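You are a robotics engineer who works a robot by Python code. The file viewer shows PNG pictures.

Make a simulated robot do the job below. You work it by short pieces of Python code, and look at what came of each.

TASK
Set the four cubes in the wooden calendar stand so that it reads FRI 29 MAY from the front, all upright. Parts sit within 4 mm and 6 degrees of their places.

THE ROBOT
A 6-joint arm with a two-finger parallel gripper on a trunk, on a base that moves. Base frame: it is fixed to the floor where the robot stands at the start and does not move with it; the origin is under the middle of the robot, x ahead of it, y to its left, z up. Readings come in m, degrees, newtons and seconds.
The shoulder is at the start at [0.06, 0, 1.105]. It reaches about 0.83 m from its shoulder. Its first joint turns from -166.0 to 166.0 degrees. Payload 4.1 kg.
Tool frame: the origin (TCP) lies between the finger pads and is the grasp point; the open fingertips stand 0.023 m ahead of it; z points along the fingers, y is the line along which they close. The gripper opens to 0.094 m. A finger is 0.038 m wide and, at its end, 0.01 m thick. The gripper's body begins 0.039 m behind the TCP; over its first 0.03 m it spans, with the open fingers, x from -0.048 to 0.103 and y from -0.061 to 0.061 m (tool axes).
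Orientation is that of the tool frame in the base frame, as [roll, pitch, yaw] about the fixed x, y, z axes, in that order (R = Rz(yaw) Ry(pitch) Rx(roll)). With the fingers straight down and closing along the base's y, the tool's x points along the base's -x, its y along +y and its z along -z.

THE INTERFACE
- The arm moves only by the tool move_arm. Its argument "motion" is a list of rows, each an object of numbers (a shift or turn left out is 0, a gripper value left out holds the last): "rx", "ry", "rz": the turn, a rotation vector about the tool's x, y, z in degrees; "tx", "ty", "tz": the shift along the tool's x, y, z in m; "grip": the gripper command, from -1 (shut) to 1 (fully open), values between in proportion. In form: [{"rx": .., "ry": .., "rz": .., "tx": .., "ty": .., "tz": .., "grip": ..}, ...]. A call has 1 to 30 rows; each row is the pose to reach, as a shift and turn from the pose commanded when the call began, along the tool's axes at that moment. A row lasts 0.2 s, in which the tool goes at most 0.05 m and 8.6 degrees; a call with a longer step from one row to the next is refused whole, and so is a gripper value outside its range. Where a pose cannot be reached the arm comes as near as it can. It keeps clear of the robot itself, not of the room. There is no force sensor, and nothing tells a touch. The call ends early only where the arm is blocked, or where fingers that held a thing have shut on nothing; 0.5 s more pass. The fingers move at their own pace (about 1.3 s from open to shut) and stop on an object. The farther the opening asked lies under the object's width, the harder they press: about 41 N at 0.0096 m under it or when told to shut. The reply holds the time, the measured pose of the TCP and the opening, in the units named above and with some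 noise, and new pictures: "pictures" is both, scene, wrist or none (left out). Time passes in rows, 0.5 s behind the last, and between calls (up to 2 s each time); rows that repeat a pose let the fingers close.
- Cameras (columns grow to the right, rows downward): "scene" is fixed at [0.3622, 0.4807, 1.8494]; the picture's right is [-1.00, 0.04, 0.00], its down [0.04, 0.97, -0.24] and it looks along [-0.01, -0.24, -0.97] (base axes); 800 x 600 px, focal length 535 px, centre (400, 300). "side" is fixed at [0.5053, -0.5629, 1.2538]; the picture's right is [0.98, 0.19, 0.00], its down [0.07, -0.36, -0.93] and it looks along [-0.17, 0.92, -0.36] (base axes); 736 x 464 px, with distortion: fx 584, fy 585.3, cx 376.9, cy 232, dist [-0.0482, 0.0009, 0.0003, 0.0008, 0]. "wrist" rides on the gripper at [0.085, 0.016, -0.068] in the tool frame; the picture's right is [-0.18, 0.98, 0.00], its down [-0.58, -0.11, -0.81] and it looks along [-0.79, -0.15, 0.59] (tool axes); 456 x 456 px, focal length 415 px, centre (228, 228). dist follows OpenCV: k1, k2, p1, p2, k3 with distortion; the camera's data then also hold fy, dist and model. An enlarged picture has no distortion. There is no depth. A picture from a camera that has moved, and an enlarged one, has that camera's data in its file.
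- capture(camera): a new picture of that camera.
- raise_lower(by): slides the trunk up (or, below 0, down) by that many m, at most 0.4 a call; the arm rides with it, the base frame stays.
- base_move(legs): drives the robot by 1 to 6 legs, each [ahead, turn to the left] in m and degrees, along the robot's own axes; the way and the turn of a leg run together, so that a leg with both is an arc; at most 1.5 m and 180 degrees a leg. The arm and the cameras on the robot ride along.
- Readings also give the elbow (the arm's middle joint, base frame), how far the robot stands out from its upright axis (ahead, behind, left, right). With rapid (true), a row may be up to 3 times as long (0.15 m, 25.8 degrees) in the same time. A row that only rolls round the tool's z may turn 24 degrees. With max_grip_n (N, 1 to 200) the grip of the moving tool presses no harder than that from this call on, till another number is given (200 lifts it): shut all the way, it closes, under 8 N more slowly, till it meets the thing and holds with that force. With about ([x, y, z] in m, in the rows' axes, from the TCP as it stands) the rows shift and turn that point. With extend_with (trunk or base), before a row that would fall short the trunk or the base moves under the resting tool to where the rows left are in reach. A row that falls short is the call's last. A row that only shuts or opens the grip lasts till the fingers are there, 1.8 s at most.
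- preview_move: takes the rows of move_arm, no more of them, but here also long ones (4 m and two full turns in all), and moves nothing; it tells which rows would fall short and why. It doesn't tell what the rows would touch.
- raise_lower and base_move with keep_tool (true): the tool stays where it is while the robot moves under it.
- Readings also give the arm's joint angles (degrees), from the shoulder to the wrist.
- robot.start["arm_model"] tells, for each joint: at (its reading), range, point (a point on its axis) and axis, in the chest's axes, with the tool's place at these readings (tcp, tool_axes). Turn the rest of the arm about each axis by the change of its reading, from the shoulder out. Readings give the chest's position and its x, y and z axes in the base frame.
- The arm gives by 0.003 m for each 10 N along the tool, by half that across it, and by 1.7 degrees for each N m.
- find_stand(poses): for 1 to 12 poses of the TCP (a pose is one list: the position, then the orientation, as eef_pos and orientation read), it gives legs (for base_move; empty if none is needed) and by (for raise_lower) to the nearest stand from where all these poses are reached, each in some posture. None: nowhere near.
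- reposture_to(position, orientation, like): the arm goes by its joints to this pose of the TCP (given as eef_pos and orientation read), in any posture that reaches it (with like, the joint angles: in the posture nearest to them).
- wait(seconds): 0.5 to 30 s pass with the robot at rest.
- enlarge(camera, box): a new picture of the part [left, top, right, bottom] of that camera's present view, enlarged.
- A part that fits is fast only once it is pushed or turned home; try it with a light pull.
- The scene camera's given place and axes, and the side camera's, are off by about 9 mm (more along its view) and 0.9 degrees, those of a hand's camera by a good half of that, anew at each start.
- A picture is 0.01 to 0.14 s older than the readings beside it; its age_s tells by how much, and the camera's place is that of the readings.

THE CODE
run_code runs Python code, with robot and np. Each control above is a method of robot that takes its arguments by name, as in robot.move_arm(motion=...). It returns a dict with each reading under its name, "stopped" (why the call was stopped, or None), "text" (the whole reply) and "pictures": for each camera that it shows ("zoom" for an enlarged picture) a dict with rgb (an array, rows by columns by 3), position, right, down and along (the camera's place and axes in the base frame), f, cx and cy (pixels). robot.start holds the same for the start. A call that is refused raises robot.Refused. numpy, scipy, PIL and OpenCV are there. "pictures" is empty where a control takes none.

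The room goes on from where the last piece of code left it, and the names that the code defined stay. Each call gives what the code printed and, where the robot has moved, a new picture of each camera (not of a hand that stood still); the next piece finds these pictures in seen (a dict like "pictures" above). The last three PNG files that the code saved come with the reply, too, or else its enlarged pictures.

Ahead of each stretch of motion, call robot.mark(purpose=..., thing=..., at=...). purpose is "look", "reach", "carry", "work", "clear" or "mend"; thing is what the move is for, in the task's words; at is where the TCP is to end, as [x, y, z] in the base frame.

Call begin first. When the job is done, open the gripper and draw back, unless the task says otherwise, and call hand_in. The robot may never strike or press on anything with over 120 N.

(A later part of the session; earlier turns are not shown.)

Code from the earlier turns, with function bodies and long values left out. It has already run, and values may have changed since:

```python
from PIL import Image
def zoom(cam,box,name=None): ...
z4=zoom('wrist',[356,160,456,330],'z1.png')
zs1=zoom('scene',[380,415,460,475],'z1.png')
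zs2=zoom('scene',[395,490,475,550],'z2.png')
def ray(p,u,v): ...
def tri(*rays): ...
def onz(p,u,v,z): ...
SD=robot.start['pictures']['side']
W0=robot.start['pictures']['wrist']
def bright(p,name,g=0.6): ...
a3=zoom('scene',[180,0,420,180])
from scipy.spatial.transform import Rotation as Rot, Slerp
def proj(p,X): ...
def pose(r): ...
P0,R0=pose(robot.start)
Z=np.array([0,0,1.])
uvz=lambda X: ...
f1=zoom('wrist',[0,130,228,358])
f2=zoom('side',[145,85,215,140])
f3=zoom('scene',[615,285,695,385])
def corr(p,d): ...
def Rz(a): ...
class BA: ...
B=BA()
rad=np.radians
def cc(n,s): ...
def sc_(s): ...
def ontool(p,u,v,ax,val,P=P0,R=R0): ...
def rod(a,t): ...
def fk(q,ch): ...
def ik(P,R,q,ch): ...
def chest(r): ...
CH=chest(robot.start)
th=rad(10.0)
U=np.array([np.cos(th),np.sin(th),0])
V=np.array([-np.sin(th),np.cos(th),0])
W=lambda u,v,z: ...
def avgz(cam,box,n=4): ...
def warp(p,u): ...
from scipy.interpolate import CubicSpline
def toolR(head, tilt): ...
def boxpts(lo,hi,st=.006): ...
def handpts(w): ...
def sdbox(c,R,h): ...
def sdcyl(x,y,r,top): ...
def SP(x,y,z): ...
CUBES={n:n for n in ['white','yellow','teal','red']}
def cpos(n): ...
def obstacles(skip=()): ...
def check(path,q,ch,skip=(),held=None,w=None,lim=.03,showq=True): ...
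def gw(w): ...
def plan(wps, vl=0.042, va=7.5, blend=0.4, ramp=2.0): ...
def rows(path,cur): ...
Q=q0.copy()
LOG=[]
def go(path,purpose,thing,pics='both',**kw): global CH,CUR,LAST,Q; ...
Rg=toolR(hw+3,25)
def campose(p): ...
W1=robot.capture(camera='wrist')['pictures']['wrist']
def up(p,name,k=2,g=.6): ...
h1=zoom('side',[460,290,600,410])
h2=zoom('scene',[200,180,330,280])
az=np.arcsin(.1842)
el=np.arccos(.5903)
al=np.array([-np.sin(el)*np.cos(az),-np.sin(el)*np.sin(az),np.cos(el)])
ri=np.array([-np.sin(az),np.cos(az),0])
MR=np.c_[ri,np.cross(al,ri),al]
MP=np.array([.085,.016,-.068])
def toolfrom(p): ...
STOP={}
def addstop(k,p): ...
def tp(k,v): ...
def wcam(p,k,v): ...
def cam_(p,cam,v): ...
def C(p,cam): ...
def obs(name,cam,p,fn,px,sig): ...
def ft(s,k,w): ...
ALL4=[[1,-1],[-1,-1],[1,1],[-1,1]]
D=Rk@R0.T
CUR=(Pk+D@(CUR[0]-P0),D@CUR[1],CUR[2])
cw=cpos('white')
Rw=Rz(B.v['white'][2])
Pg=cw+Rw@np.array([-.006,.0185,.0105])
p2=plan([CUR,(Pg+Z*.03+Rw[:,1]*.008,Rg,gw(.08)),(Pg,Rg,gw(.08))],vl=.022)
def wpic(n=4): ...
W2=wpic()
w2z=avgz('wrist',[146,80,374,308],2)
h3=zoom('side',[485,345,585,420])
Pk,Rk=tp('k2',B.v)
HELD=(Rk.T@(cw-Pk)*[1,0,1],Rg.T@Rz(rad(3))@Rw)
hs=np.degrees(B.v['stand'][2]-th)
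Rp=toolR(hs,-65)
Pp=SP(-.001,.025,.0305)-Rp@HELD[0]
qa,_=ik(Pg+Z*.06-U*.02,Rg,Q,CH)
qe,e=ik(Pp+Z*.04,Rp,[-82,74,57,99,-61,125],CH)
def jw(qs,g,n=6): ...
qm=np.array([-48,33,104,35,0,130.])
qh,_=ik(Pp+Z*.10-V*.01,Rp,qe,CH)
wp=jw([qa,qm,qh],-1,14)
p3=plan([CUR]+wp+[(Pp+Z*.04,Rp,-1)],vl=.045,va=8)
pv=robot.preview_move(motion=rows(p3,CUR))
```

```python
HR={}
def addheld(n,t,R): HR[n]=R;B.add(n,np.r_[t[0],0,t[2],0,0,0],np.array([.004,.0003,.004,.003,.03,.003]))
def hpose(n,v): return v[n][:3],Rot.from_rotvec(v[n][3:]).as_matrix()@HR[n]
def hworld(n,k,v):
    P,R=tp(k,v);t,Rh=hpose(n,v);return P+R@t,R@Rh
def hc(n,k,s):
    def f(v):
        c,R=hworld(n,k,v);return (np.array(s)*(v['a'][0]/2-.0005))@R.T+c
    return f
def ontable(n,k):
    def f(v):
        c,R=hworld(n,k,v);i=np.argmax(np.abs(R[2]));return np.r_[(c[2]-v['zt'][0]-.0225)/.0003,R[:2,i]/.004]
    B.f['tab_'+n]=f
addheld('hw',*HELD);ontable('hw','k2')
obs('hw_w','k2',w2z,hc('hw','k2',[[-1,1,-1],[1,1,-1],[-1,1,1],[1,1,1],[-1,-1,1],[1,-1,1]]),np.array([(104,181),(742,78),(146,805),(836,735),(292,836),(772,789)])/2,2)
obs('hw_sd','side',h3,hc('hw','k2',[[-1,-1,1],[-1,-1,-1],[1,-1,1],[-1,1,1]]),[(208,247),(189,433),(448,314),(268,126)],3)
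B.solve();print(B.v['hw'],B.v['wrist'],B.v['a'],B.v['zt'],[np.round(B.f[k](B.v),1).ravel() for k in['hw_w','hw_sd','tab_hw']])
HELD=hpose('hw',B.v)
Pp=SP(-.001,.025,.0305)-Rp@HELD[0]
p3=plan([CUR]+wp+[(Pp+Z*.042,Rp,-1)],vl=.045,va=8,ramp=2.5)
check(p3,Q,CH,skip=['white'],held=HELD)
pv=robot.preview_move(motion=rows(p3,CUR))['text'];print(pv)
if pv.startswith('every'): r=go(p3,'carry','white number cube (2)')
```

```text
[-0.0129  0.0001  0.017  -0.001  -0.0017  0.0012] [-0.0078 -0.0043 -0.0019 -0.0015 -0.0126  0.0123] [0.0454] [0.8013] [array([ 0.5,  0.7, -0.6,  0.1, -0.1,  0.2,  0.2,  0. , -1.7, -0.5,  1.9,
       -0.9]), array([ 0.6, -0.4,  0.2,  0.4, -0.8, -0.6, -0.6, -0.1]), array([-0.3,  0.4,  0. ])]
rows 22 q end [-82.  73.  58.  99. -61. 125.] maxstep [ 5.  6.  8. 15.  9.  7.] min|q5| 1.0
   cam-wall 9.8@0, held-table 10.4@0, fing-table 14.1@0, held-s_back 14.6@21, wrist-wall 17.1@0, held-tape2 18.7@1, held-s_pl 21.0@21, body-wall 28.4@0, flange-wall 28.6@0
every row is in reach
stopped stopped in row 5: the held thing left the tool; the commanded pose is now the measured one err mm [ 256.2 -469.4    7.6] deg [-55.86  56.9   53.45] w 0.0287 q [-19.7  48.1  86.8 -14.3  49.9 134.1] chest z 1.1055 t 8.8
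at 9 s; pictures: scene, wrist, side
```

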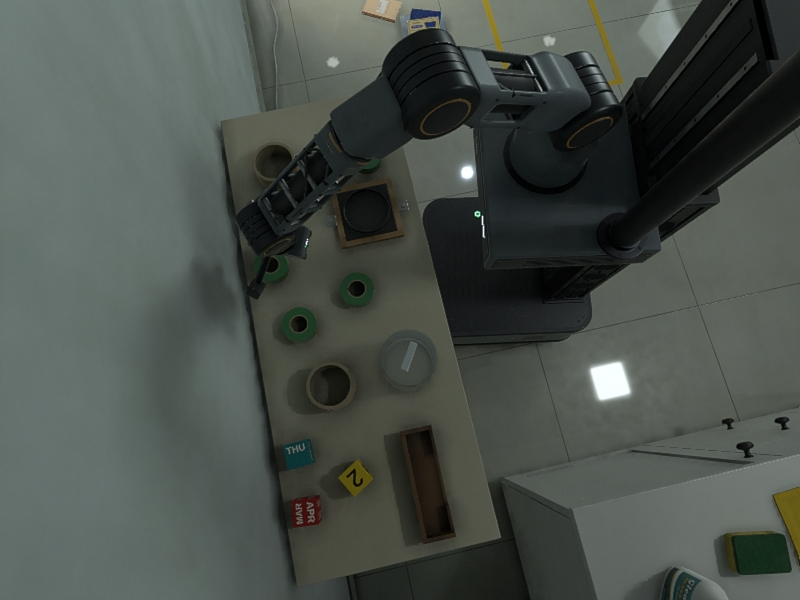

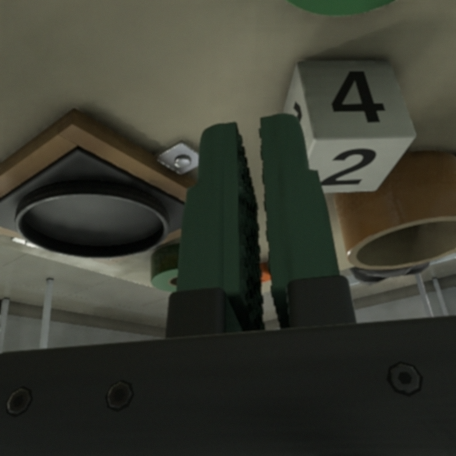

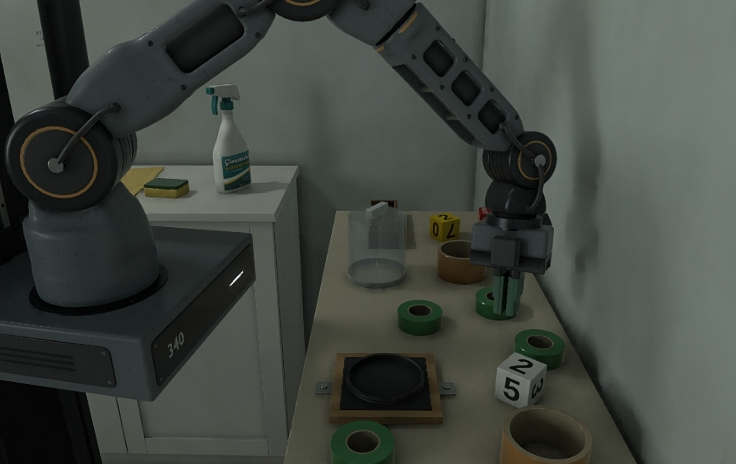

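```python
print(r['text']);print(LOG[-2][1]['text'])
print([ (uvz(p[0]),p[2]) for p in p3[:6]])
W3=wpic();addstop('k3',W3);print(STOP['k3'][0],pose(r)[0])
up(W3,'z1.png')
h4=zoom('side',[470,340,580,420]);bright(h4,'z2.png')
```

```text
clock: 8.8
eef_pos: [0.551, 0.1395, 0.9003]
orientation: [177.0, 11.2, 74.9]
width: 0.0287
joint angles: [-19.7, 48.1, 0.0, 86.8, -14.3, 49.9, 134.1]
elbow: [0.3038, 0.0869, 1.2832]
joints allow a turn about the tool's z of: [30.0, -300.0]
trunk travel left (down, up): [-0.535, 0.055]
robot x, y, heading: [-0.002, -0.0028, -0.1]
stands out: [0.612, 0.255, 0.296, 0.268]
chest position: [-0.0003, -0.0, 1.1055]
chest axes: [[1.0, 0.0001, -0.0003], [-0.0001, 1.0, 0.0002], [0.0003, -0.0002, 1.0]]
stopped in row 5: the held thing left the tool; the commanded pose is now the measured one
clock: 7.4
eef_pos: [0.5877, 0.0532, 0.8329]
orientation: [-179.8, 25.0, 74.0]
width: 0.0445
joint angles: [-12.8, 64.8, 0.0, 70.1, -25.0, 60.5, 134.3]
elbow: [0.3501, 0.0652, 1.2009]
joints allow a turn about the tool's z of: [30.0, -300.0]
trunk travel left (down, up): [-0.535, 0.055]
robot x, y, heading: [-0.002, -0.0028, -0.1]
stands out: [0.663, 0.255, 0.297, 0.268]
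chest position: [-0.0006, 0.0003, 1.1055]
chest axes: [[1.0, 0.0, 0.0], [0.0, 1.0, -0.0001], [0.0, 0.0001, 1.0]]
[(array([ 0.5847, -0.0485,  0.8429]), np.float64(-1.0)), (array([ 0.5763, -0.0482,  0.8682]), np.float64(-1.0)), (array([ 0.5685, -0.0307,  0.8934]), np.float64(-1.0)), (array([0.5678, 0.0111, 0.8995]), np.float64(-1.0)), (array([0.5661, 0.0553, 0.9051]), np.float64(-1.0)), (array([0.5622, 0.099 , 0.9129]), np.float64(-1.0))]
[0.5513 0.1409 0.9008] [0.551  0.1395 0.9003]
at 9 s; pictures: z1.png, z2.png
```

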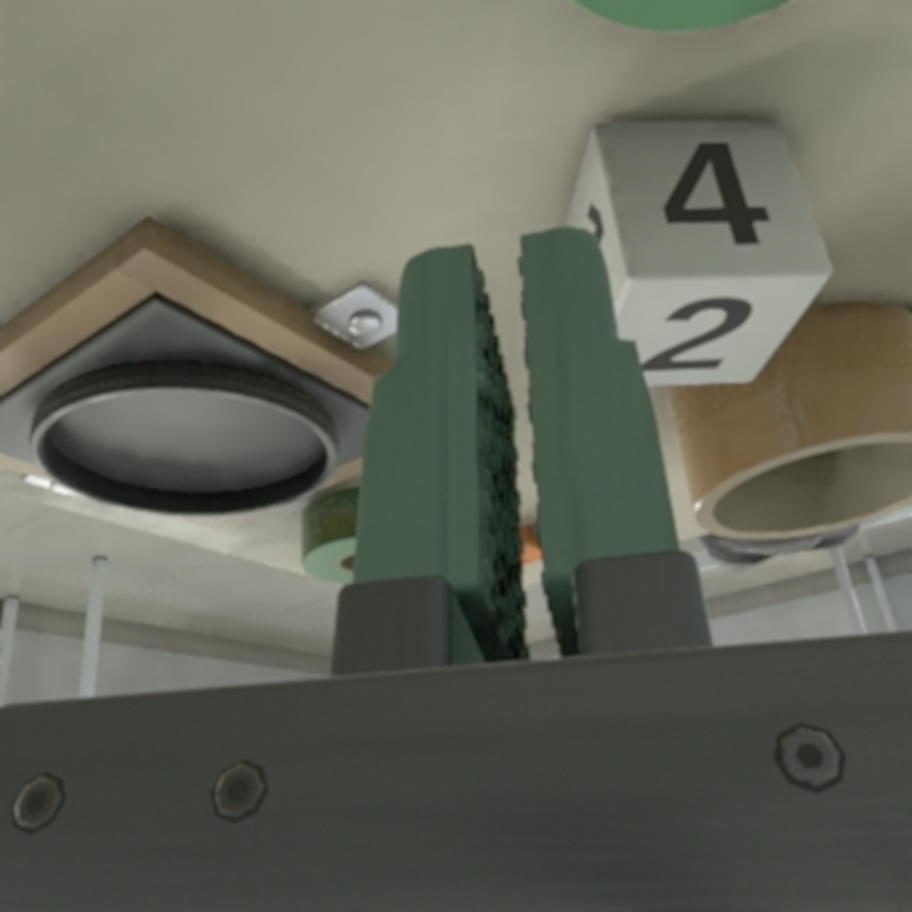

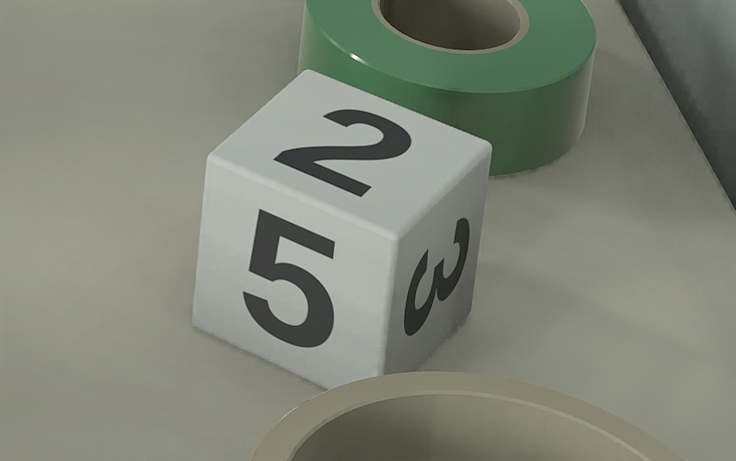

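```python
def addcube(n,x,y,yaw): B.add(n,[x,y,rad(yaw)],np.array([.05,.05,.3]))
addcube('white2',.57,.07,-32)
obs('w2_sd','side',h4,cc('white2',[[-1,-1,1],[1,-1,1],[1,1,1],[-1,1,1],[-1,-1,-1],[1,1,-1]]),[(207,155),(396,238),(493,143),(307,68),(191,325),(470,316)],2.5)
obs('w2_w','k3',W3,cc('white2',[[-1,1,-1],[1,1,-1],[1,1,1],[-1,1,1],[1,-1,1]]),np.array([(595,123),(775,121),(833,273),(628,276),(754,382)])/2,1)
B.solve();CUBES['white']='white2';print(B.v['white2'],uvz(cpos('white2')),np.degrees(B.v['white2'][2]-th),B.v['k3'],[np.round(B.f[k](B.v),1).ravel() for k in['w2_sd','w2_w']])
CUR=(*tp('k3',B.v),-1.0)
sd=robot.capture(camera='side')['pictures']['side']
Image.fromarray(np.clip(128+2*(sd['rgb'].astype(int)-SD['rgb']),0,255).astype(np.uint8)).save('z1.png')
cw=cpos('white2');Rw=Rz(B.v['white2'][2]);hw=np.degrees(B.v['white2'][2]-th)+90
for dy,lat in[(0,0),(3,.006),(5,.01)]:
    Rg=toolR(hw+dy,25);Pg=cw+Rw@np.array([-lat,.0175,.0105]);check([(Pg,Rg,gw(.08))],Q,CH)
```

```text
[ 0.5719  0.0631 -0.5248] [ 0.5742 -0.0371  0.8235] -40.06611838809629 [-0.0005  0.0003 -0.0007 -0.0003 -0.0001  0.0002] [array([-0.2,  0.1,  0.4, -0.1, -0.2,  0. , -0.1, -0.2, -0.2,  0.5,  0.1,
       -1.1]), array([-0.6, -0.2,  1.7,  0. ,  0.1, -0.2,  0.6,  1.3, -1.5, -0.1])]
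rows 1 q end [-14.  67.  65. -19.  67. 145.] maxstep  min|q5| 67.0
   cam-wall -13.9@0, wrist-wall 2.7@0, fing-table 5.1@0, flange-wall 15.4@0, fing-white 17.5@0, body-wall 20.6@0, cam-g3 22.5@0, fing-g3 24.0@0, body-white 26.0@0
rows 1 q end [-15.  66.  67. -20.  65. 144.] maxstep  min|q5| 65.0
   cam-wall -5.0@0, fing-table 5.1@0, wrist-wall 9.4@0, fing-white 11.3@0, cam-g3 21.4@0, flange-wall 22.2@0, body-white 25.7@0, body-wall 26.3@0, fing-g3 28.1@0
rows 1 q end [-16.  65.  69. -21.  64. 143.] maxstep  min|q5| 64.0
   cam-wall 1.1@0, fing-table 5.1@0, fing-white 7.2@0, wrist-wall 13.9@0, cam-g3 21.4@0, body-white 25.6@0, flange-wall 26.9@0
at 9 s; pictures: z1.png
```

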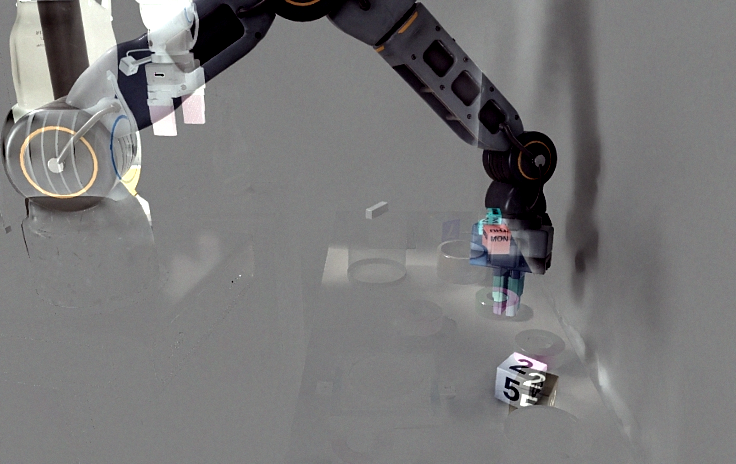

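```python
def rows(path,cur):
    out=[];g0=round(float(cur[2]),3)
    for P,R,g in path:
        t=cur[1].T@(P-cur[0]);r=Rot.from_matrix(cur[1].T@R).as_rotvec(degrees=True)
        d={k:round(float(x),6) for k,x in zip(['tx','ty','tz','rx','ry','rz'],np.r_[t,r])}
        g=round(float(np.clip(g,-1,1)),3)
        if g!=g0: d['grip']=g;g0=g
        out.append(d)
    return out
def setg(path,g): return [(P,R,g) for P,R,_ in path]
Rg=toolR(hw+10,25);Rw2=Rz(rad(10))@Rw;Pg=cw+Rw2@np.array([-.014,.0165,.0105])
pa=setg(plan([CUR,(Pg+Z*.056,Rg,1)],vl=.012,va=2.2),1)
pb=plan([pa[-1],(Pg,Rg,1)],vl=.018)
print(len(pa));check(pa+pb,Q,CH)
r=go(pa+pb,'mend','white number cube (2)',max_grip_n=200)
print(toolfrom(r['pictures']['wrist'])[0]-CUR[0])
```

```text
9
rows 15 q end [-16.  63.  74. -23.  61. 141.] maxstep [1. 2. 2. 1. 2. 1.] min|q5| 51.0
   fing-table 5.1@14, fing-white 6.9@13, fing-plate 16.4@13, cam-wall 16.8@8, cam-g3 21.4@14, body-white 24.2@14, wrist-wall 25.6@14
stopped None err mm [-1.8 -1.6 -1.7] deg [-0.09  0.03  0.37] w 0.0938 q [-16.   62.8  74.4 -23.3  60.3 140.6] chest z 1.1055 t 12.8
[ 0.0007 -0.0014 -0.0004]
at 13 s; pictures: scene, wrist, side
```

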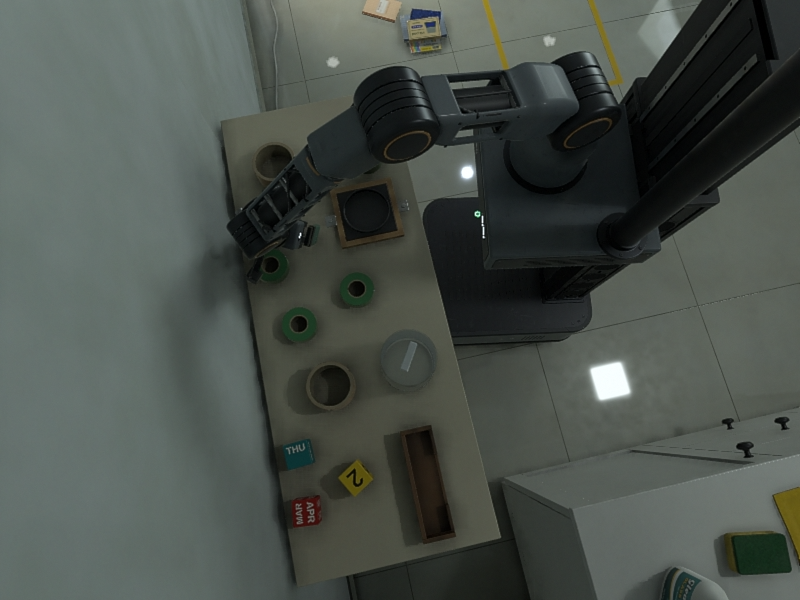

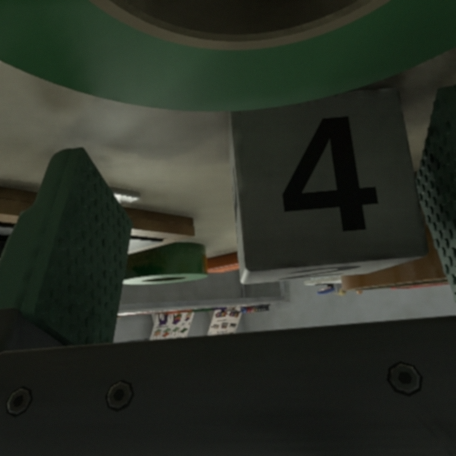

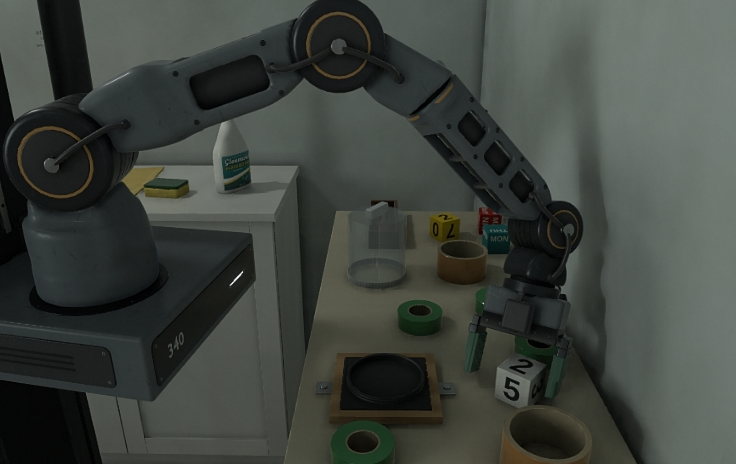

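```python
r=go([(CUR[0],CUR[1],-1)],'mend','white number cube (2)')
W4=wpic();addstop('k4',W4);print(STOP['k4'][0]-CUR[0],Rot.from_matrix(STOP['k4'][1]@CUR[1].T).as_rotvec(degrees=True))
w4z=avgz('wrist',[146,80,374,308],2);up(w4z,'z1.png',g=.5)
h5=zoom('side',[460,340,570,420]);bright(h5,'z2.png')
```

```text
stopped None err mm [-1.7 -2.  -1.8] deg [-0.09  0.03  0.37] w 0.044 q [-16.   62.8  74.4 -23.3  60.3 140.6] chest z 1.1055 t 14.7
[ 0.0008 -0.0018 -0.0005] [0.0083 0.0146 0.2219]
at 15 s; pictures: scene, wrist, side, z1.png, z2.png
```

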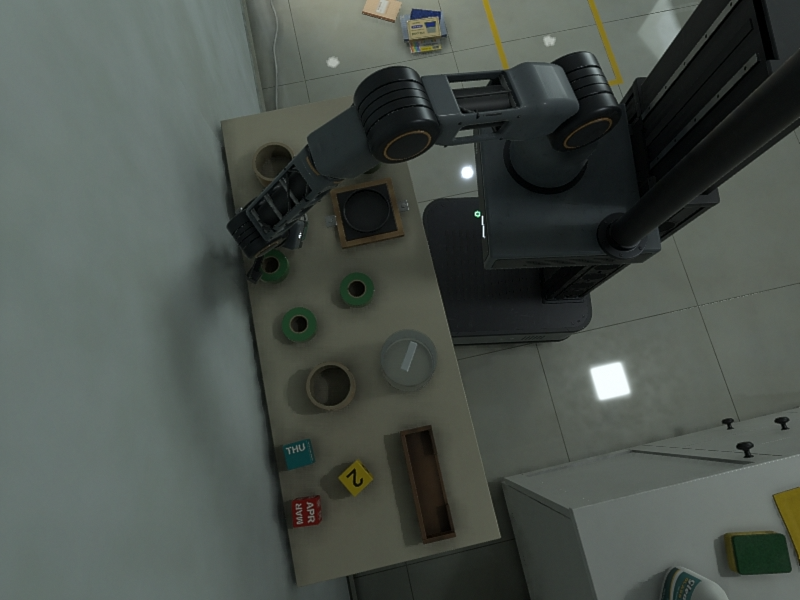

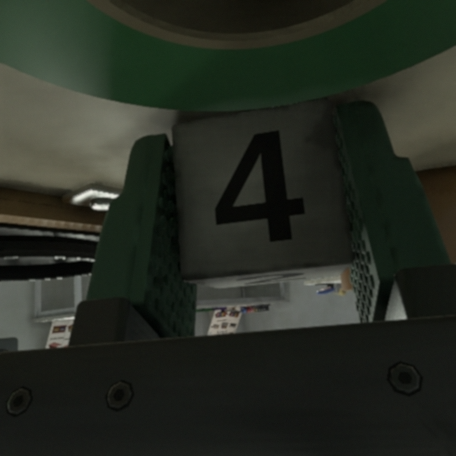

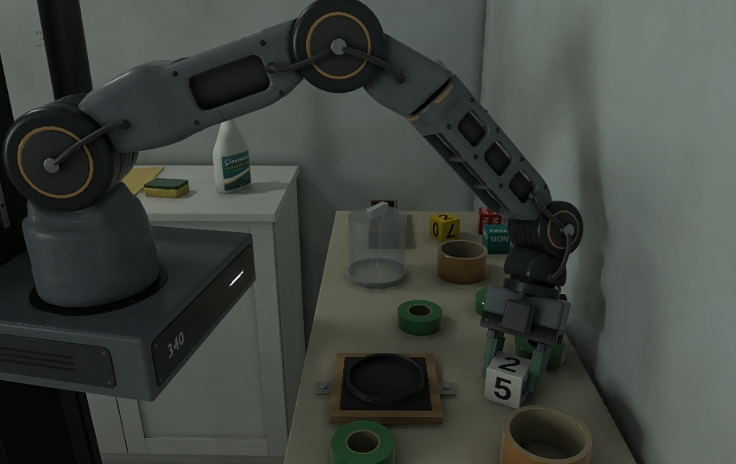

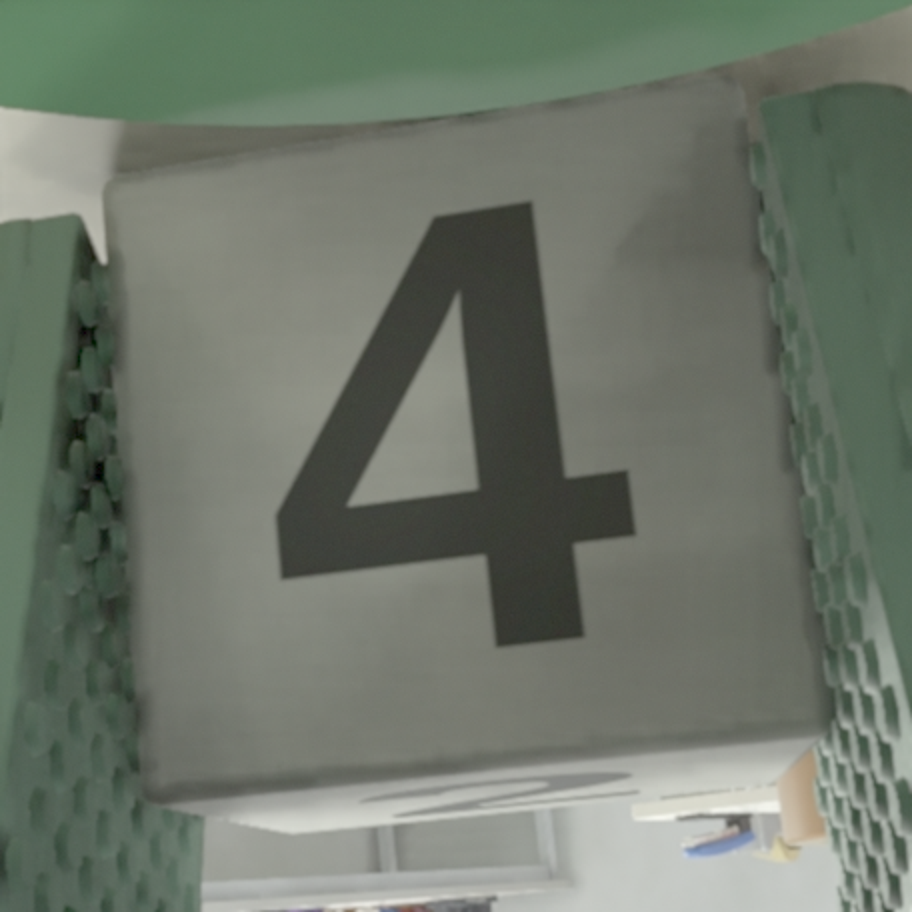

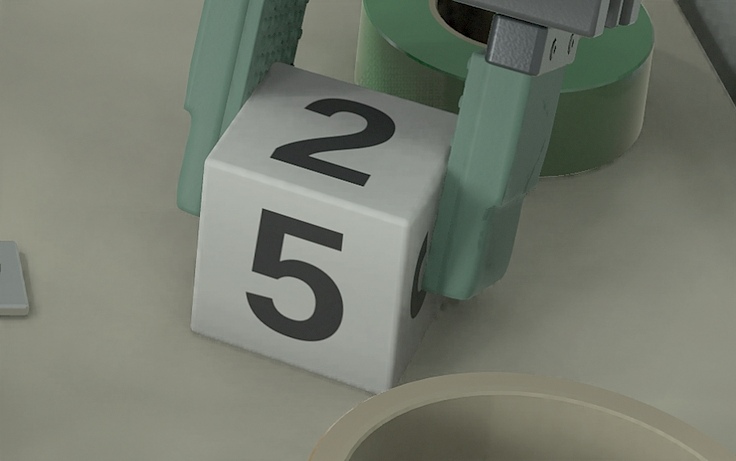

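```python
addheld('hw2',*HELD);ontable('hw2','k4')
obs('hw2_w','k4',w4z,hc('hw2','k4',[[-1,1,-1],[1,1,-1],[-1,1,1],[1,1,1],[-1,-1,1],[1,-1,1]]),np.array([(102,177),(740,73),(145,803),(836,733),(292,834),(772,787)])/2,2)
obs('hw2_sd','side',h5,hc('hw2','k4',[[-1,-1,1],[-1,-1,-1],[1,-1,1],[-1,1,1],[1,-1,-1]]),[(205,158),(190,331),(410,221),(271,60),(389,395)],3)
B.solve(['hw2','k4']);print(B.v['hw2'],B.v['k4']);HELD=hpose('hw2',B.v)
Pp=SP(-.001,.025,.0305)-Rp@HELD[0]
qa,_=ik(CUR[0]+Z*.06-U*.012,CUR[1],Q,CH)
wp=jw([qa,np.array([-49,33,104,36,0,133.]),qh],-1,14)
p3=plan([CUR]+wp+[(Pp+Z*.042,Rp,-1)],vl=.04,va=7.5,ramp=5)
check(p3,Q,CH,skip=['white'],held=HELD)
pv=robot.preview_move(motion=rows(p3,CUR))['text'];print(pv)
if pv.startswith('every'): r=go(p3,'carry','white number cube (2)')
```

```text
[-0.0124  0.      0.0168 -0.0003  0.0003  0.0001] [ 0.0001 -0.0014 -0.0001  0.      0.0001 -0.0001]
rows 26 q end [-82.  73.  58.  99. -61. 125.] maxstep [ 5.  6.  7. 13.  8.  7.] min|q5| 1.0
   held-table 5.3@0, fing-table 9.0@0, held-s_back 14.6@25, cam-wall 17.6@0, held-s_pl 21.0@25, cam-g3 25.4@0, wrist-wall 26.5@0, fing-g3 28.3@0
every row is in reach
stopped None err mm [-3.2 -1.7 -2.9] deg [-0.17 -0.03 -0.07] w 0.044 q [-82.7  73.2  58.4  99.1 -61.5 125.4] chest z 1.1055 t 20.4
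at 20 s; pictures: scene, wrist, side
```

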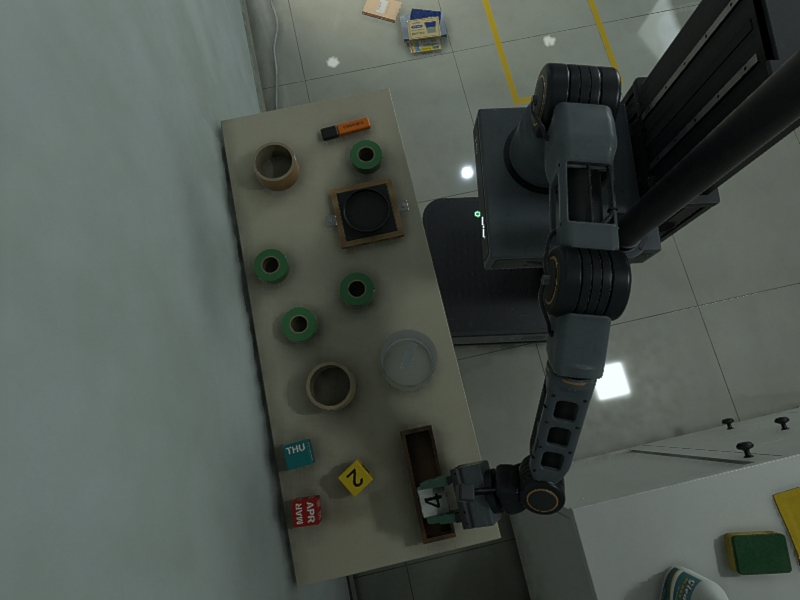

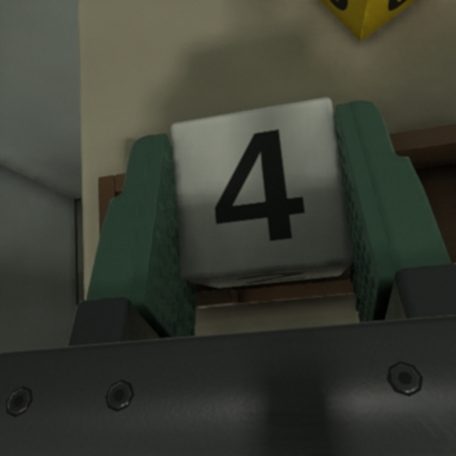

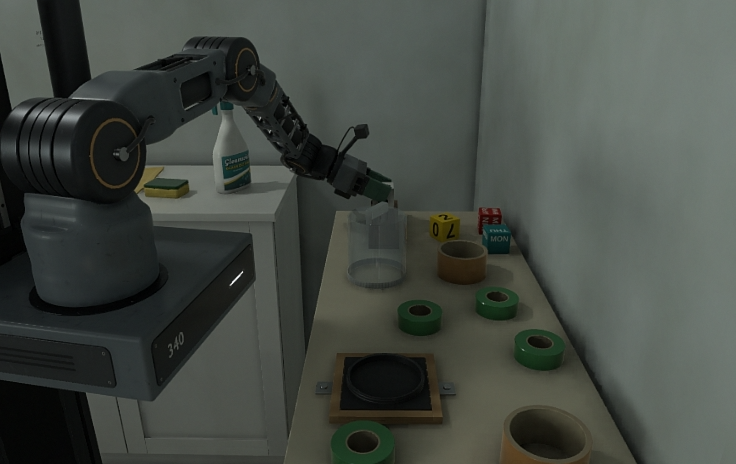

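```python
W5=wpic();addstop('k5',W5);print(STOP['k5'][0]-CUR[0],Rot.from_matrix(STOP['k5'][1]@CUR[1].T).as_rotvec(degrees=True))
up(W5,'z1.png',g=.55)
i1=avgz('scene',[390,478,486,550],2);bright(i1,'z2.png')
i2=avgz('side',[335,160,435,225],2);bright(i2,'z3.png')
```

```text
[-0.0014 -0.0001 -0.0019] [-0.0976 -0.1183  0.0041]
at 20 s; pictures: z1.png, z2.png, z3.png
```

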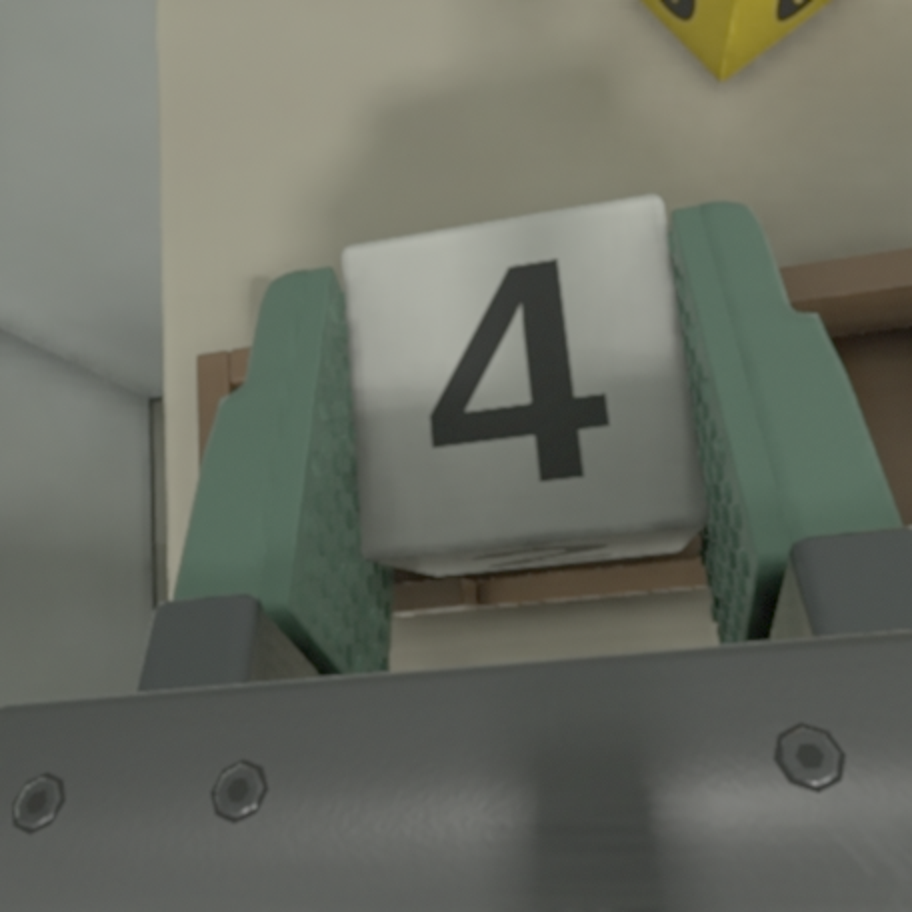

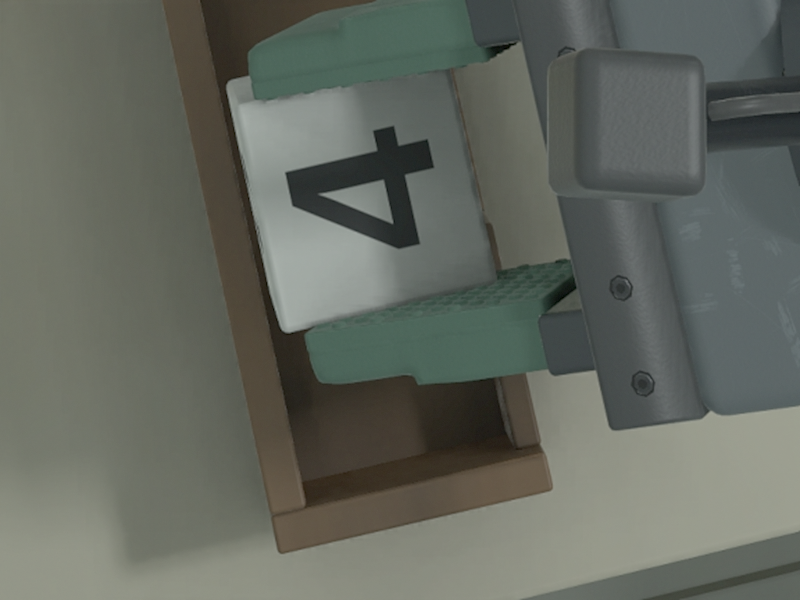

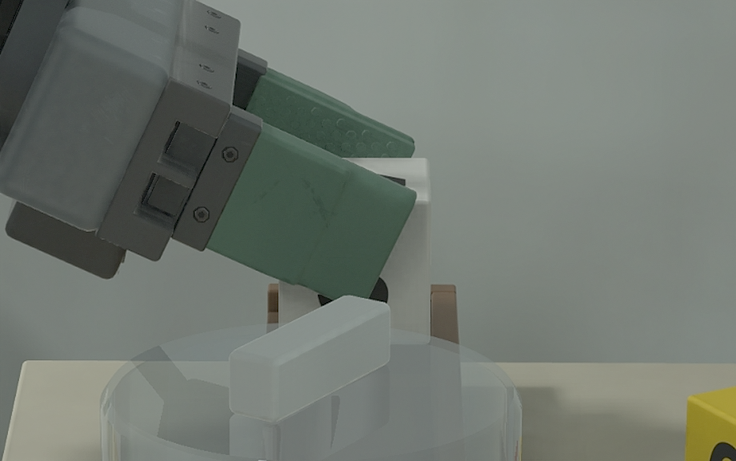

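```python
B.add('sin',[.022,-.0245,.091,.044,.029,.015,.008],.003)  # back inner x, front inner x, side inner y, panel end y, panel top, lip top, floor top
def spf(pts):
    code=compile(pts,'','eval')
    def f(v):
        xb,xf,ys,yp,hp,hl,hf=v['sin'];X,Y,H=v['sdim']*[.5,.5,1]
        return np.array(eval(code,locals()))@Rz(v['stand'][2]).T+np.r_[v['stand'][:2],v['zt']]
    return f
def obsl(name,cam,p,fn,px,sig):
    px=np.array(px,float);pp={k:x for k,x in p.items() if k!='rgb'}
    def f(v):
        a,b=proj(cam_(pp,cam,v),fn(v));d=(b-a)/np.linalg.norm(b-a);return (px-a)@np.array([-d[1],d[0]])/sig
    B.f[name]=f
obs('i1s','scene',i1,spf('[[X,Y,H],[-X,Y,H],[xb,ys,H],[X,ys,H],[xf,ys,hp],[-X,ys,hp]]'),[(278,554),(553,489),(306,509),(271,516),(517,449),(541,444)],2)
obs('zs1s','scene',zs1,spf('[[xb,-ys,H],[X,-ys,H],[-X,-ys,H],[-X,-yp,hp],[xf,-yp,hp]]'),[(248,201),(207,209),(522,137),(577,388),(547,395)],2)
obs('zs2s','scene',zs2,spf('[[xb,ys,H],[xf,ys,hp],[-X,ys,hp],[-X,yp,hp],[xf,yp,hp],[-X,yp,hl],[xf,yp,hl]]'),[(318,488),(570,418),(599,411),(542,149),(512,155),(530,131),(501,137)],2)
obsl('zs2f','scene',zs2,spf('[[xb,ys,hf],[xf,ys,hf]]'),[(315,458),(450,428)],3)
obs('i1h','scene',i1,hc('hw2','k5',[[1,1,-1],[-1,1,-1]]),[(226,81),(285,334)],2)
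obsl('i1h2','scene',i1,hc('hw2','k5',[[1,1,1],[-1,1,1]]),[(450,75),(497,278)],3)
obs('i2h','side',i2,hc('hw2','k5',[[-1,1,-1]]),[(428,158)],1.5)
obsl('i2h2','side',i2,hc('hw2','k5',[[1,1,-1],[1,-1,-1]]),[(430,210),(430,320)],1.5)
obsl('i2h3','side',i2,hc('hw2','k5',[[1,1,1],[1,-1,1]]),[(280,300)],1.5)
obs('i2s','side',i2,spf('[[X,Y,H],[-X,Y,H]]'),[(456,285),(268,284)],1.5)
h=lambda a:np.array(a)/2
obs('w5s','k5',W5,spf('[[X,Y,H],[xb,ys,H],[X,ys,H]]'),h([(196,356),(231,387),(229,351)]),1)
obsl('w5a','k5',W5,spf('[[X,Y,H],[X,-Y,H]]'),h([(781,268),(910,250)]),.7)
obsl('w5b','k5',W5,spf('[[xb,Y,H],[xb,-Y,H]]'),h([(797,304),(910,287)]),1)
obsl('w5c','k5',W5,spf('[[xb,Y,hf],[xb,-Y,hf]]'),h([(832,339),(910,327)]),1)
obsl('w5d','k5',W5,spf('[[-X,Y,hl],[-X,-Y,hl]]'),h([(483,604),(708,587)]),1)
obsl('w5e','k5',W5,spf('[[xf,Y,hl],[xf,-Y,hl]]'),h([(483,577),(700,558)]),1)
obs('w5y','k5',W5,cc('yellow',[[-1,1,-1]]),h([(722,82)]),1)
obs('w5h','k5',W5,hc('hw2','k5',[[-1,1,-1],[1,1,-1],[-1,-1,1],[1,-1,1]]),h([(342,249),(662,194),(438,577),(679,553)]),1)
B.solve(verbose=True)
def instand(X): return Rz(B.v['stand'][2]).T@(X-SP(0,0,0))
def report(n,k):
    c,R=hworld(n,k,B.v);M=Rz(B.v['stand'][2]).T@R
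    print('cube in stand mm',(1000*instand(c)).round(2),'rot',Rot.from_matrix(M@M.round().T).as_rotvec(degrees=True).round(2))
report('hw2','k5')
```

```text
scene [ 0.0046  0.0025 -0.0088 -0.0053  0.0031  0.0035] +- [0.0031 0.0023 0.0014 0.0022 0.0029 0.0015]
side [ 0.0013 -0.0055  0.0015 -0.0047  0.0042 -0.0024] +- [0.0017 0.0011 0.0015 0.0009 0.0017 0.0011]
wrist [-0.0078 -0.0044 -0.0021 -0.0021 -0.0131  0.0123] +- [0.0003 0.0004 0.0005 0.0019 0.0019 0.0017]
zt [0.8006] +- [0.0006]
a [0.0454] +- [0.0001]
white [ 0.5864  0.0353 -0.3285] +- [0.0005 0.0007 0.0061]
yellow [0.4393 0.5724 0.6975] +- [0.0007 0.0006 0.0057]
teal [0.5444 0.5266 0.2225] +- [0.0007 0.0006 0.0052]
red [0.5303 0.6261 0.078 ] +- [0.0008 0.0007 0.0054]
stand [0.3099 0.5866 0.17  ] +- [0.0006 0.0006 0.0016]
sdim [0.06   0.1985 0.0353] +- [0.0002 0.0005 0.0004]
fing [0.0184 0.001  0.0231] +- [0.0002 0.0002 0.0004]
mount [ 0.0001  0.0001  0.0001  0.0002  0.     -0.0001] +- [0.0003 0.0003 0.0003 0.0009 0.001  0.001 ]
k0 [ 0.0001  0.0003  0.0002 -0.0001  0.0002 -0.0006] +- [0.0006 0.0006 0.0006 0.0014 0.0014 0.0014]
k1 [ 0.0004 -0.0007  0.0004  0.0003  0.0002  0.    ] +- [0.0005 0.0005 0.0005 0.0015 0.0015 0.0015]
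k2 [-0.      0.0009  0.0004 -0.0001  0.0002  0.    ] +- [0.0006 0.0005 0.0005 0.0014 0.0015 0.0015]
hw [-0.0129  0.0001  0.0171 -0.001  -0.0018  0.0012] +- [0.0005 0.0002 0.0006 0.0024 0.0037 0.0027]
k3 [-0.0004  0.0007 -0.0008 -0.0004 -0.      0.0001] +- [0.0006 0.0005 0.0006 0.0015 0.0015 0.0015]
white2 [ 0.5723  0.0628 -0.5246] +- [0.0005 0.0007 0.0069]
k4 [ 0.     -0.0011  0.0001 -0.0001  0.0001 -0.0001] +- [0.0006 0.0005 0.0004 0.0014 0.0015 0.0015]
hw2 [-0.0123  0.0001  0.0169  0.0006  0.0002 -0.0001] +- [0.0004 0.0002 0.0006 0.0023 0.0034 0.0025]
k5 [ 0.0004  0.0003  0.0001  0.0009 -0.0006  0.0002] +- [0.0006 0.0006 0.0006 0.0015 0.0015 0.0014]
sin [ 0.0221 -0.0244  0.0913  0.0454  0.028   0.0091  0.0086] +- [0.0002 0.0002 0.0002 0.0002 0.0011 0.002  0.0011]
{'w_sc': 0.41, 'w_sd': 0.42, 'y_sc': 0.46, 'y_sd': 0.4, 't_sc': 0.56, 't_sd': 0.45, 't_w': 0.37, 'r_sc': 0.54, 'r_sd': 0.5, 'w_w': 0.64, 's_sc1': 0.27, 's_sc2': 0.36, 's_sd': 0.2, 's_w': 0.4, 'f_w': 0.77, 'f_sd': 0.37, 'f_sc': 0.41, 'f_w1': 0.53, 'w_w1': 0.38, 'f_sd1': 0.41, 'tab_hw': 0.26, 'hw_w': 0.86, 'hw_sd': 0.51, 'w2_sd': 0.39, 'w2_w': 0.9, 'tab_hw2': 0.24, 'hw2_w': 0.91, 'hw2_sd': 0.55, 'i1s': 0.53, 'zs1s': 0.34, 'zs2s': 0.74, 'zs2f': 0.64, 'i1h': 6.3, 'i1h2': 0.29, 'i2h': 0.36, 'i2h2': 0.61, 'i2h3': 0.46, 'i2s': 0.28, 'w5s': 0.51, 'w5a': 0.61, 'w5b': 0.25, 'w5c': 0.46, 'w5d': 0.97, 'w5e': 1.76, 'w5y': 0.9, 'w5h': 1.05}
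cube in stand mm [-2.29 24.42 71.3 ] rot [-0.16  0.02 -0.02]
at 20 s; pictures: none, as the robot has not moved
```

```python
obs('i1h','scene',i1,hc('hw2','k5',[[1,-1,-1],[-1,1,-1]]),[(226,81),(285,334)],2)
del B.f['w5e']
B.solve();print(B.f['i1h'](B.v),B.v['sin'],B.v['sdim']);report('hw2','k5')
RS=Rz(B.v['stand'][2])
def tocube(n,k,xyz):
    c,_=hworld(n,k,B.v);return CUR[0]+SP(*xyz)-c
Pt=tocube('hw2','k5',[-.0016,.026,.055])
r=go(plan([CUR,(Pt,CUR[1],-1)],vl=.008),'carry','white number cube (2)')
W6=wpic();addstop('k6',W6);print(STOP['k6'][0]-CUR[0]);report('hw2','k6')
up(W6,'z1.png',g=.55)
i3=avgz('scene',[390,478,486,550],2);bright(i3,'z2.png')
i4=avgz('side',[335,165,435,230],2);bright(i4,'z3.png')
```

```text
[[ 0.8769  0.4723]
 [-0.5749 -0.5543]] [ 0.0222 -0.0246  0.0914  0.0454  0.0276  0.008   0.0087] [0.06   0.1985 0.0353]
cube in stand mm [-2.21 24.87 71.13] rot [-0.25 -0.09 -0.07]
stopped None err mm [-0.3  1.1 -1.4] deg [-0.17 -0.03 -0.07] w 0.044 q [-82.6  75.8  55.8  99.  -61.4 125.4] chest z 1.1055 t 21.5
[-0.001  -0.0008  0.0004]
cube in stand mm [-1.52 25.31 57.26] rot [-0.33 -0.21  0.04]
at 22 s; pictures: scene, wrist, side, z1.png, z2.png, z3.png
```

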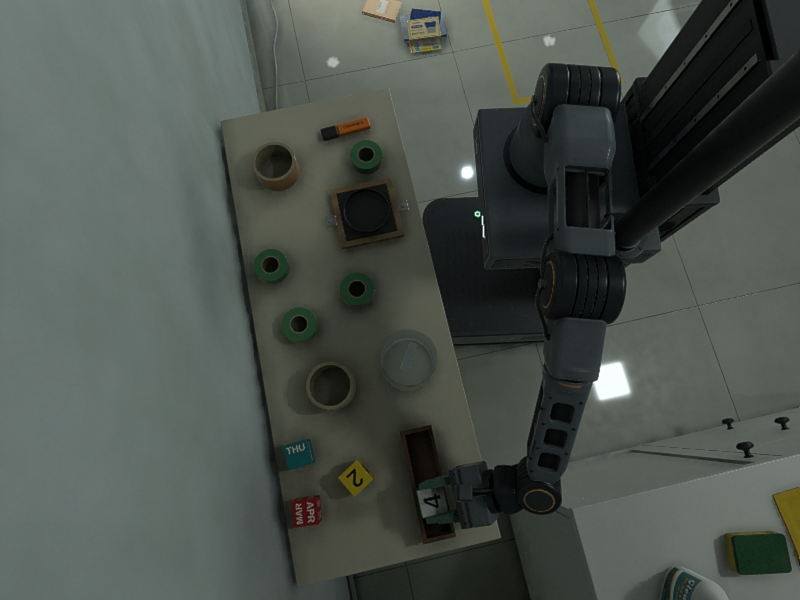

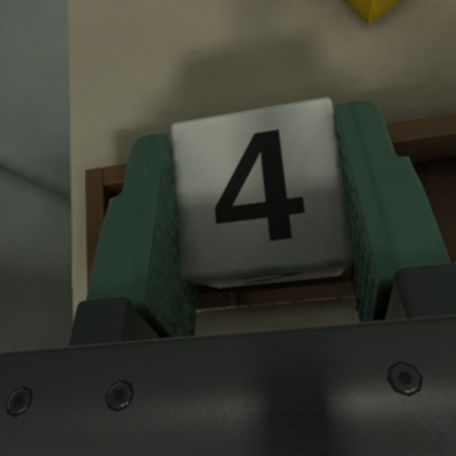

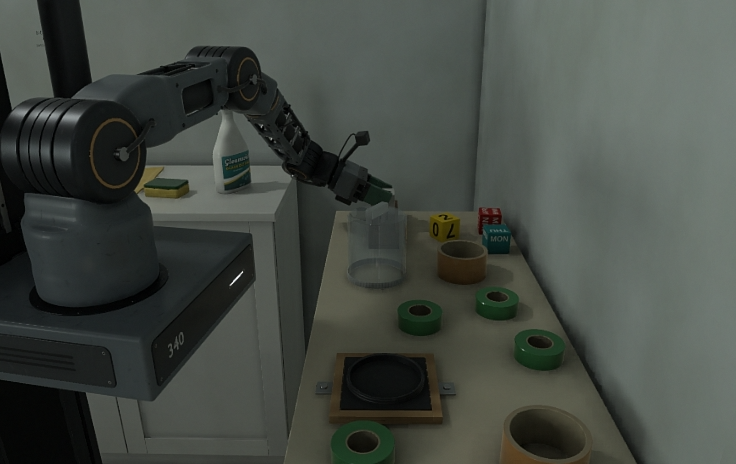

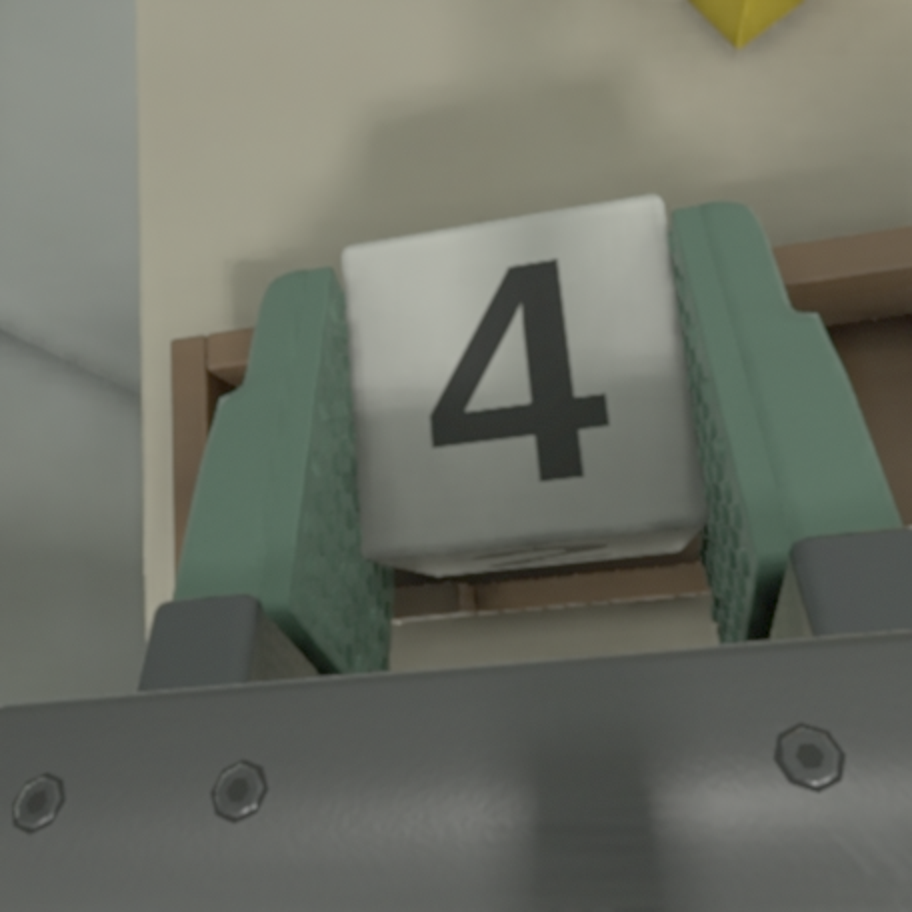

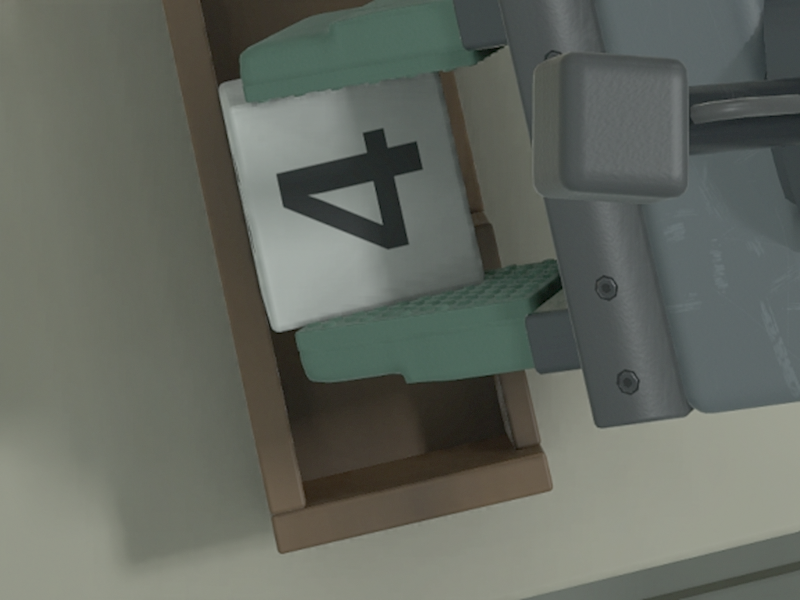

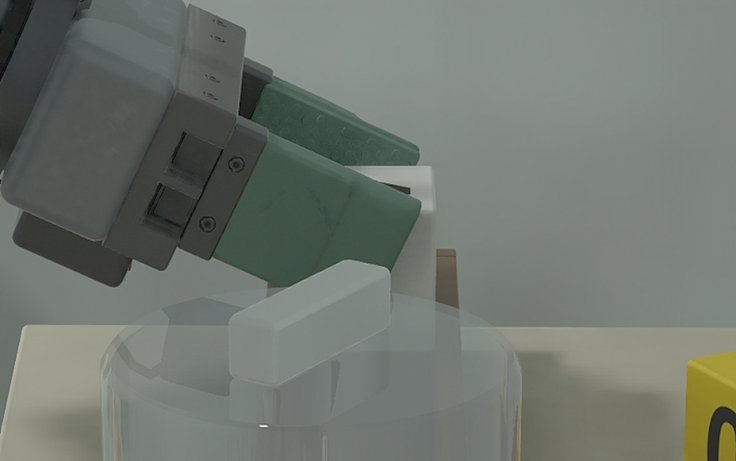

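```python
def addstop(k,p):
    STOP[k]=toolfrom(p);B.add(k,np.zeros(6),np.array([.0011]*3+[.0015]*3))
for k in STOP: B.pr[k]=(np.zeros(6),np.array([.0011]*3+[.0015]*3))
obs('i3h','scene',i3,hc('hw2','k6',[[1,-1,-1],[-1,1,-1]]),[(218,85),(274,334)],2)
obsl('i3h2','scene',i3,hc('hw2','k6',[[1,1,1],[-1,1,1]]),[(437,77),(483,276)],3)
obs('i4h','side',i4,hc('hw2','k6',[[-1,1,-1]]),[(433,166)],1.5)
obsl('i4h2','side',i4,hc('hw2','k6',[[1,1,-1],[1,-1,-1]]),[(435.5,215),(435.5,290)],1.5)
obs('w6s','k6',W6,spf('[[X,Y,H],[xb,ys,H],[X,ys,H]]'),h([(171,341),(207,374),(206,336)]),1)
obsl('w6a','k6',W6,spf('[[X,Y,H],[X,-Y,H]]'),h([(774,248),(910,229)]),.7)
obsl('w6b','k6',W6,spf('[[xb,Y,H],[xb,-Y,H]]'),h([(790,286),(910,269)]),1)
obsl('w6c','k6',W6,spf('[[xb,Y,hf],[xb,-Y,hf]]'),h([(830,326),(910,314)]),1)
obsl('w6d','k6',W6,spf('[[-X,Y,0],[-X,-Y,0]]'),h([(483,612),(708,595)]),1)
obsl('w5d','k5',W5,spf('[[-X,Y,0],[-X,-Y,0]]'),h([(483,604),(708,587)]),1)
obs('w6y','k6',W6,cc('yellow',[[-1,1,-1]]),h([(739,50)]),1)
B.solve();report('hw2','k5');report('hw2','k6');print(B.v['k6'],B.v['sin'],B.v['zt'],{k:B.f[k](B.v).round(1).ravel() for k in list(B.f)[-10:]})
```

```text
cube in stand mm [-2.18 24.84 71.1 ] rot [-0.27 -0.11 -0.05]
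cube in stand mm [-0.52 26.68 56.47] rot [-0.32 -0.19  0.01]
[-0.0001 -0.0008  0.0009 -0.0004 -0.0006  0.0005] [ 0.0222 -0.0246  0.0913  0.0454  0.0274  0.0077  0.0088] [0.8008] {'i3h': array([ 0.6,  0. ,  0.3, -0.7]), 'i3h2': array([ 0.5, -0. ]), 'i4h': array([0.3, 0.4]), 'i4h2': array([-0. , -0.6]), 'w6s': array([-0.2, -0.1,  0.2, -1. ,  0.2, -0.3]), 'w6a': array([-0.5,  0.8]), 'w6b': array([-0.7, -0.5]), 'w6c': array([-0. , -0.5]), 'w6d': array([-1.4,  0.4]), 'w6y': array([0. , 0.7])}
at 22 s; pictures: none, as the robot has not moved
```

```python
Pt=tocube('hw2','k6',[-.0009,.0263,.0312])
p=plan([CUR,(Pt,CUR[1],-1)],vl=.007);check(p,Q,CH,skip=['white'],lim=.012)
r=go(p,'carry','white number cube (2)')
W7=wpic();addstop('k7',W7);print(STOP['k7'][0]-CUR[0]);report('hw2','k7')
up(W7,'z1.png',g=.55)
i5=avgz('scene',[390,478,486,550],2);bright(i5,'z2.png')
```

```text
rows 6 q end [-82.  80.  52.  99. -61. 126.] maxstep [0. 1. 1. 0. 0. 0.] min|q5| 61.0
   fing-s_pl 4.5@5
stopped None err mm [-1.  -1.  -0.7] deg [-0.12 -0.02  0.02] w 0.044 q [-82.6  79.8  52.7  98.5 -61.3 126.3] chest z 1.1055 t 22.9
[-0.0005 -0.0005  0.0006]
cube in stand mm [-1.12 25.72 31.86] rot [-0.2  -0.28 -0.02]
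at 23 s; pictures: scene, wrist, side, z1.png, z2.png
```

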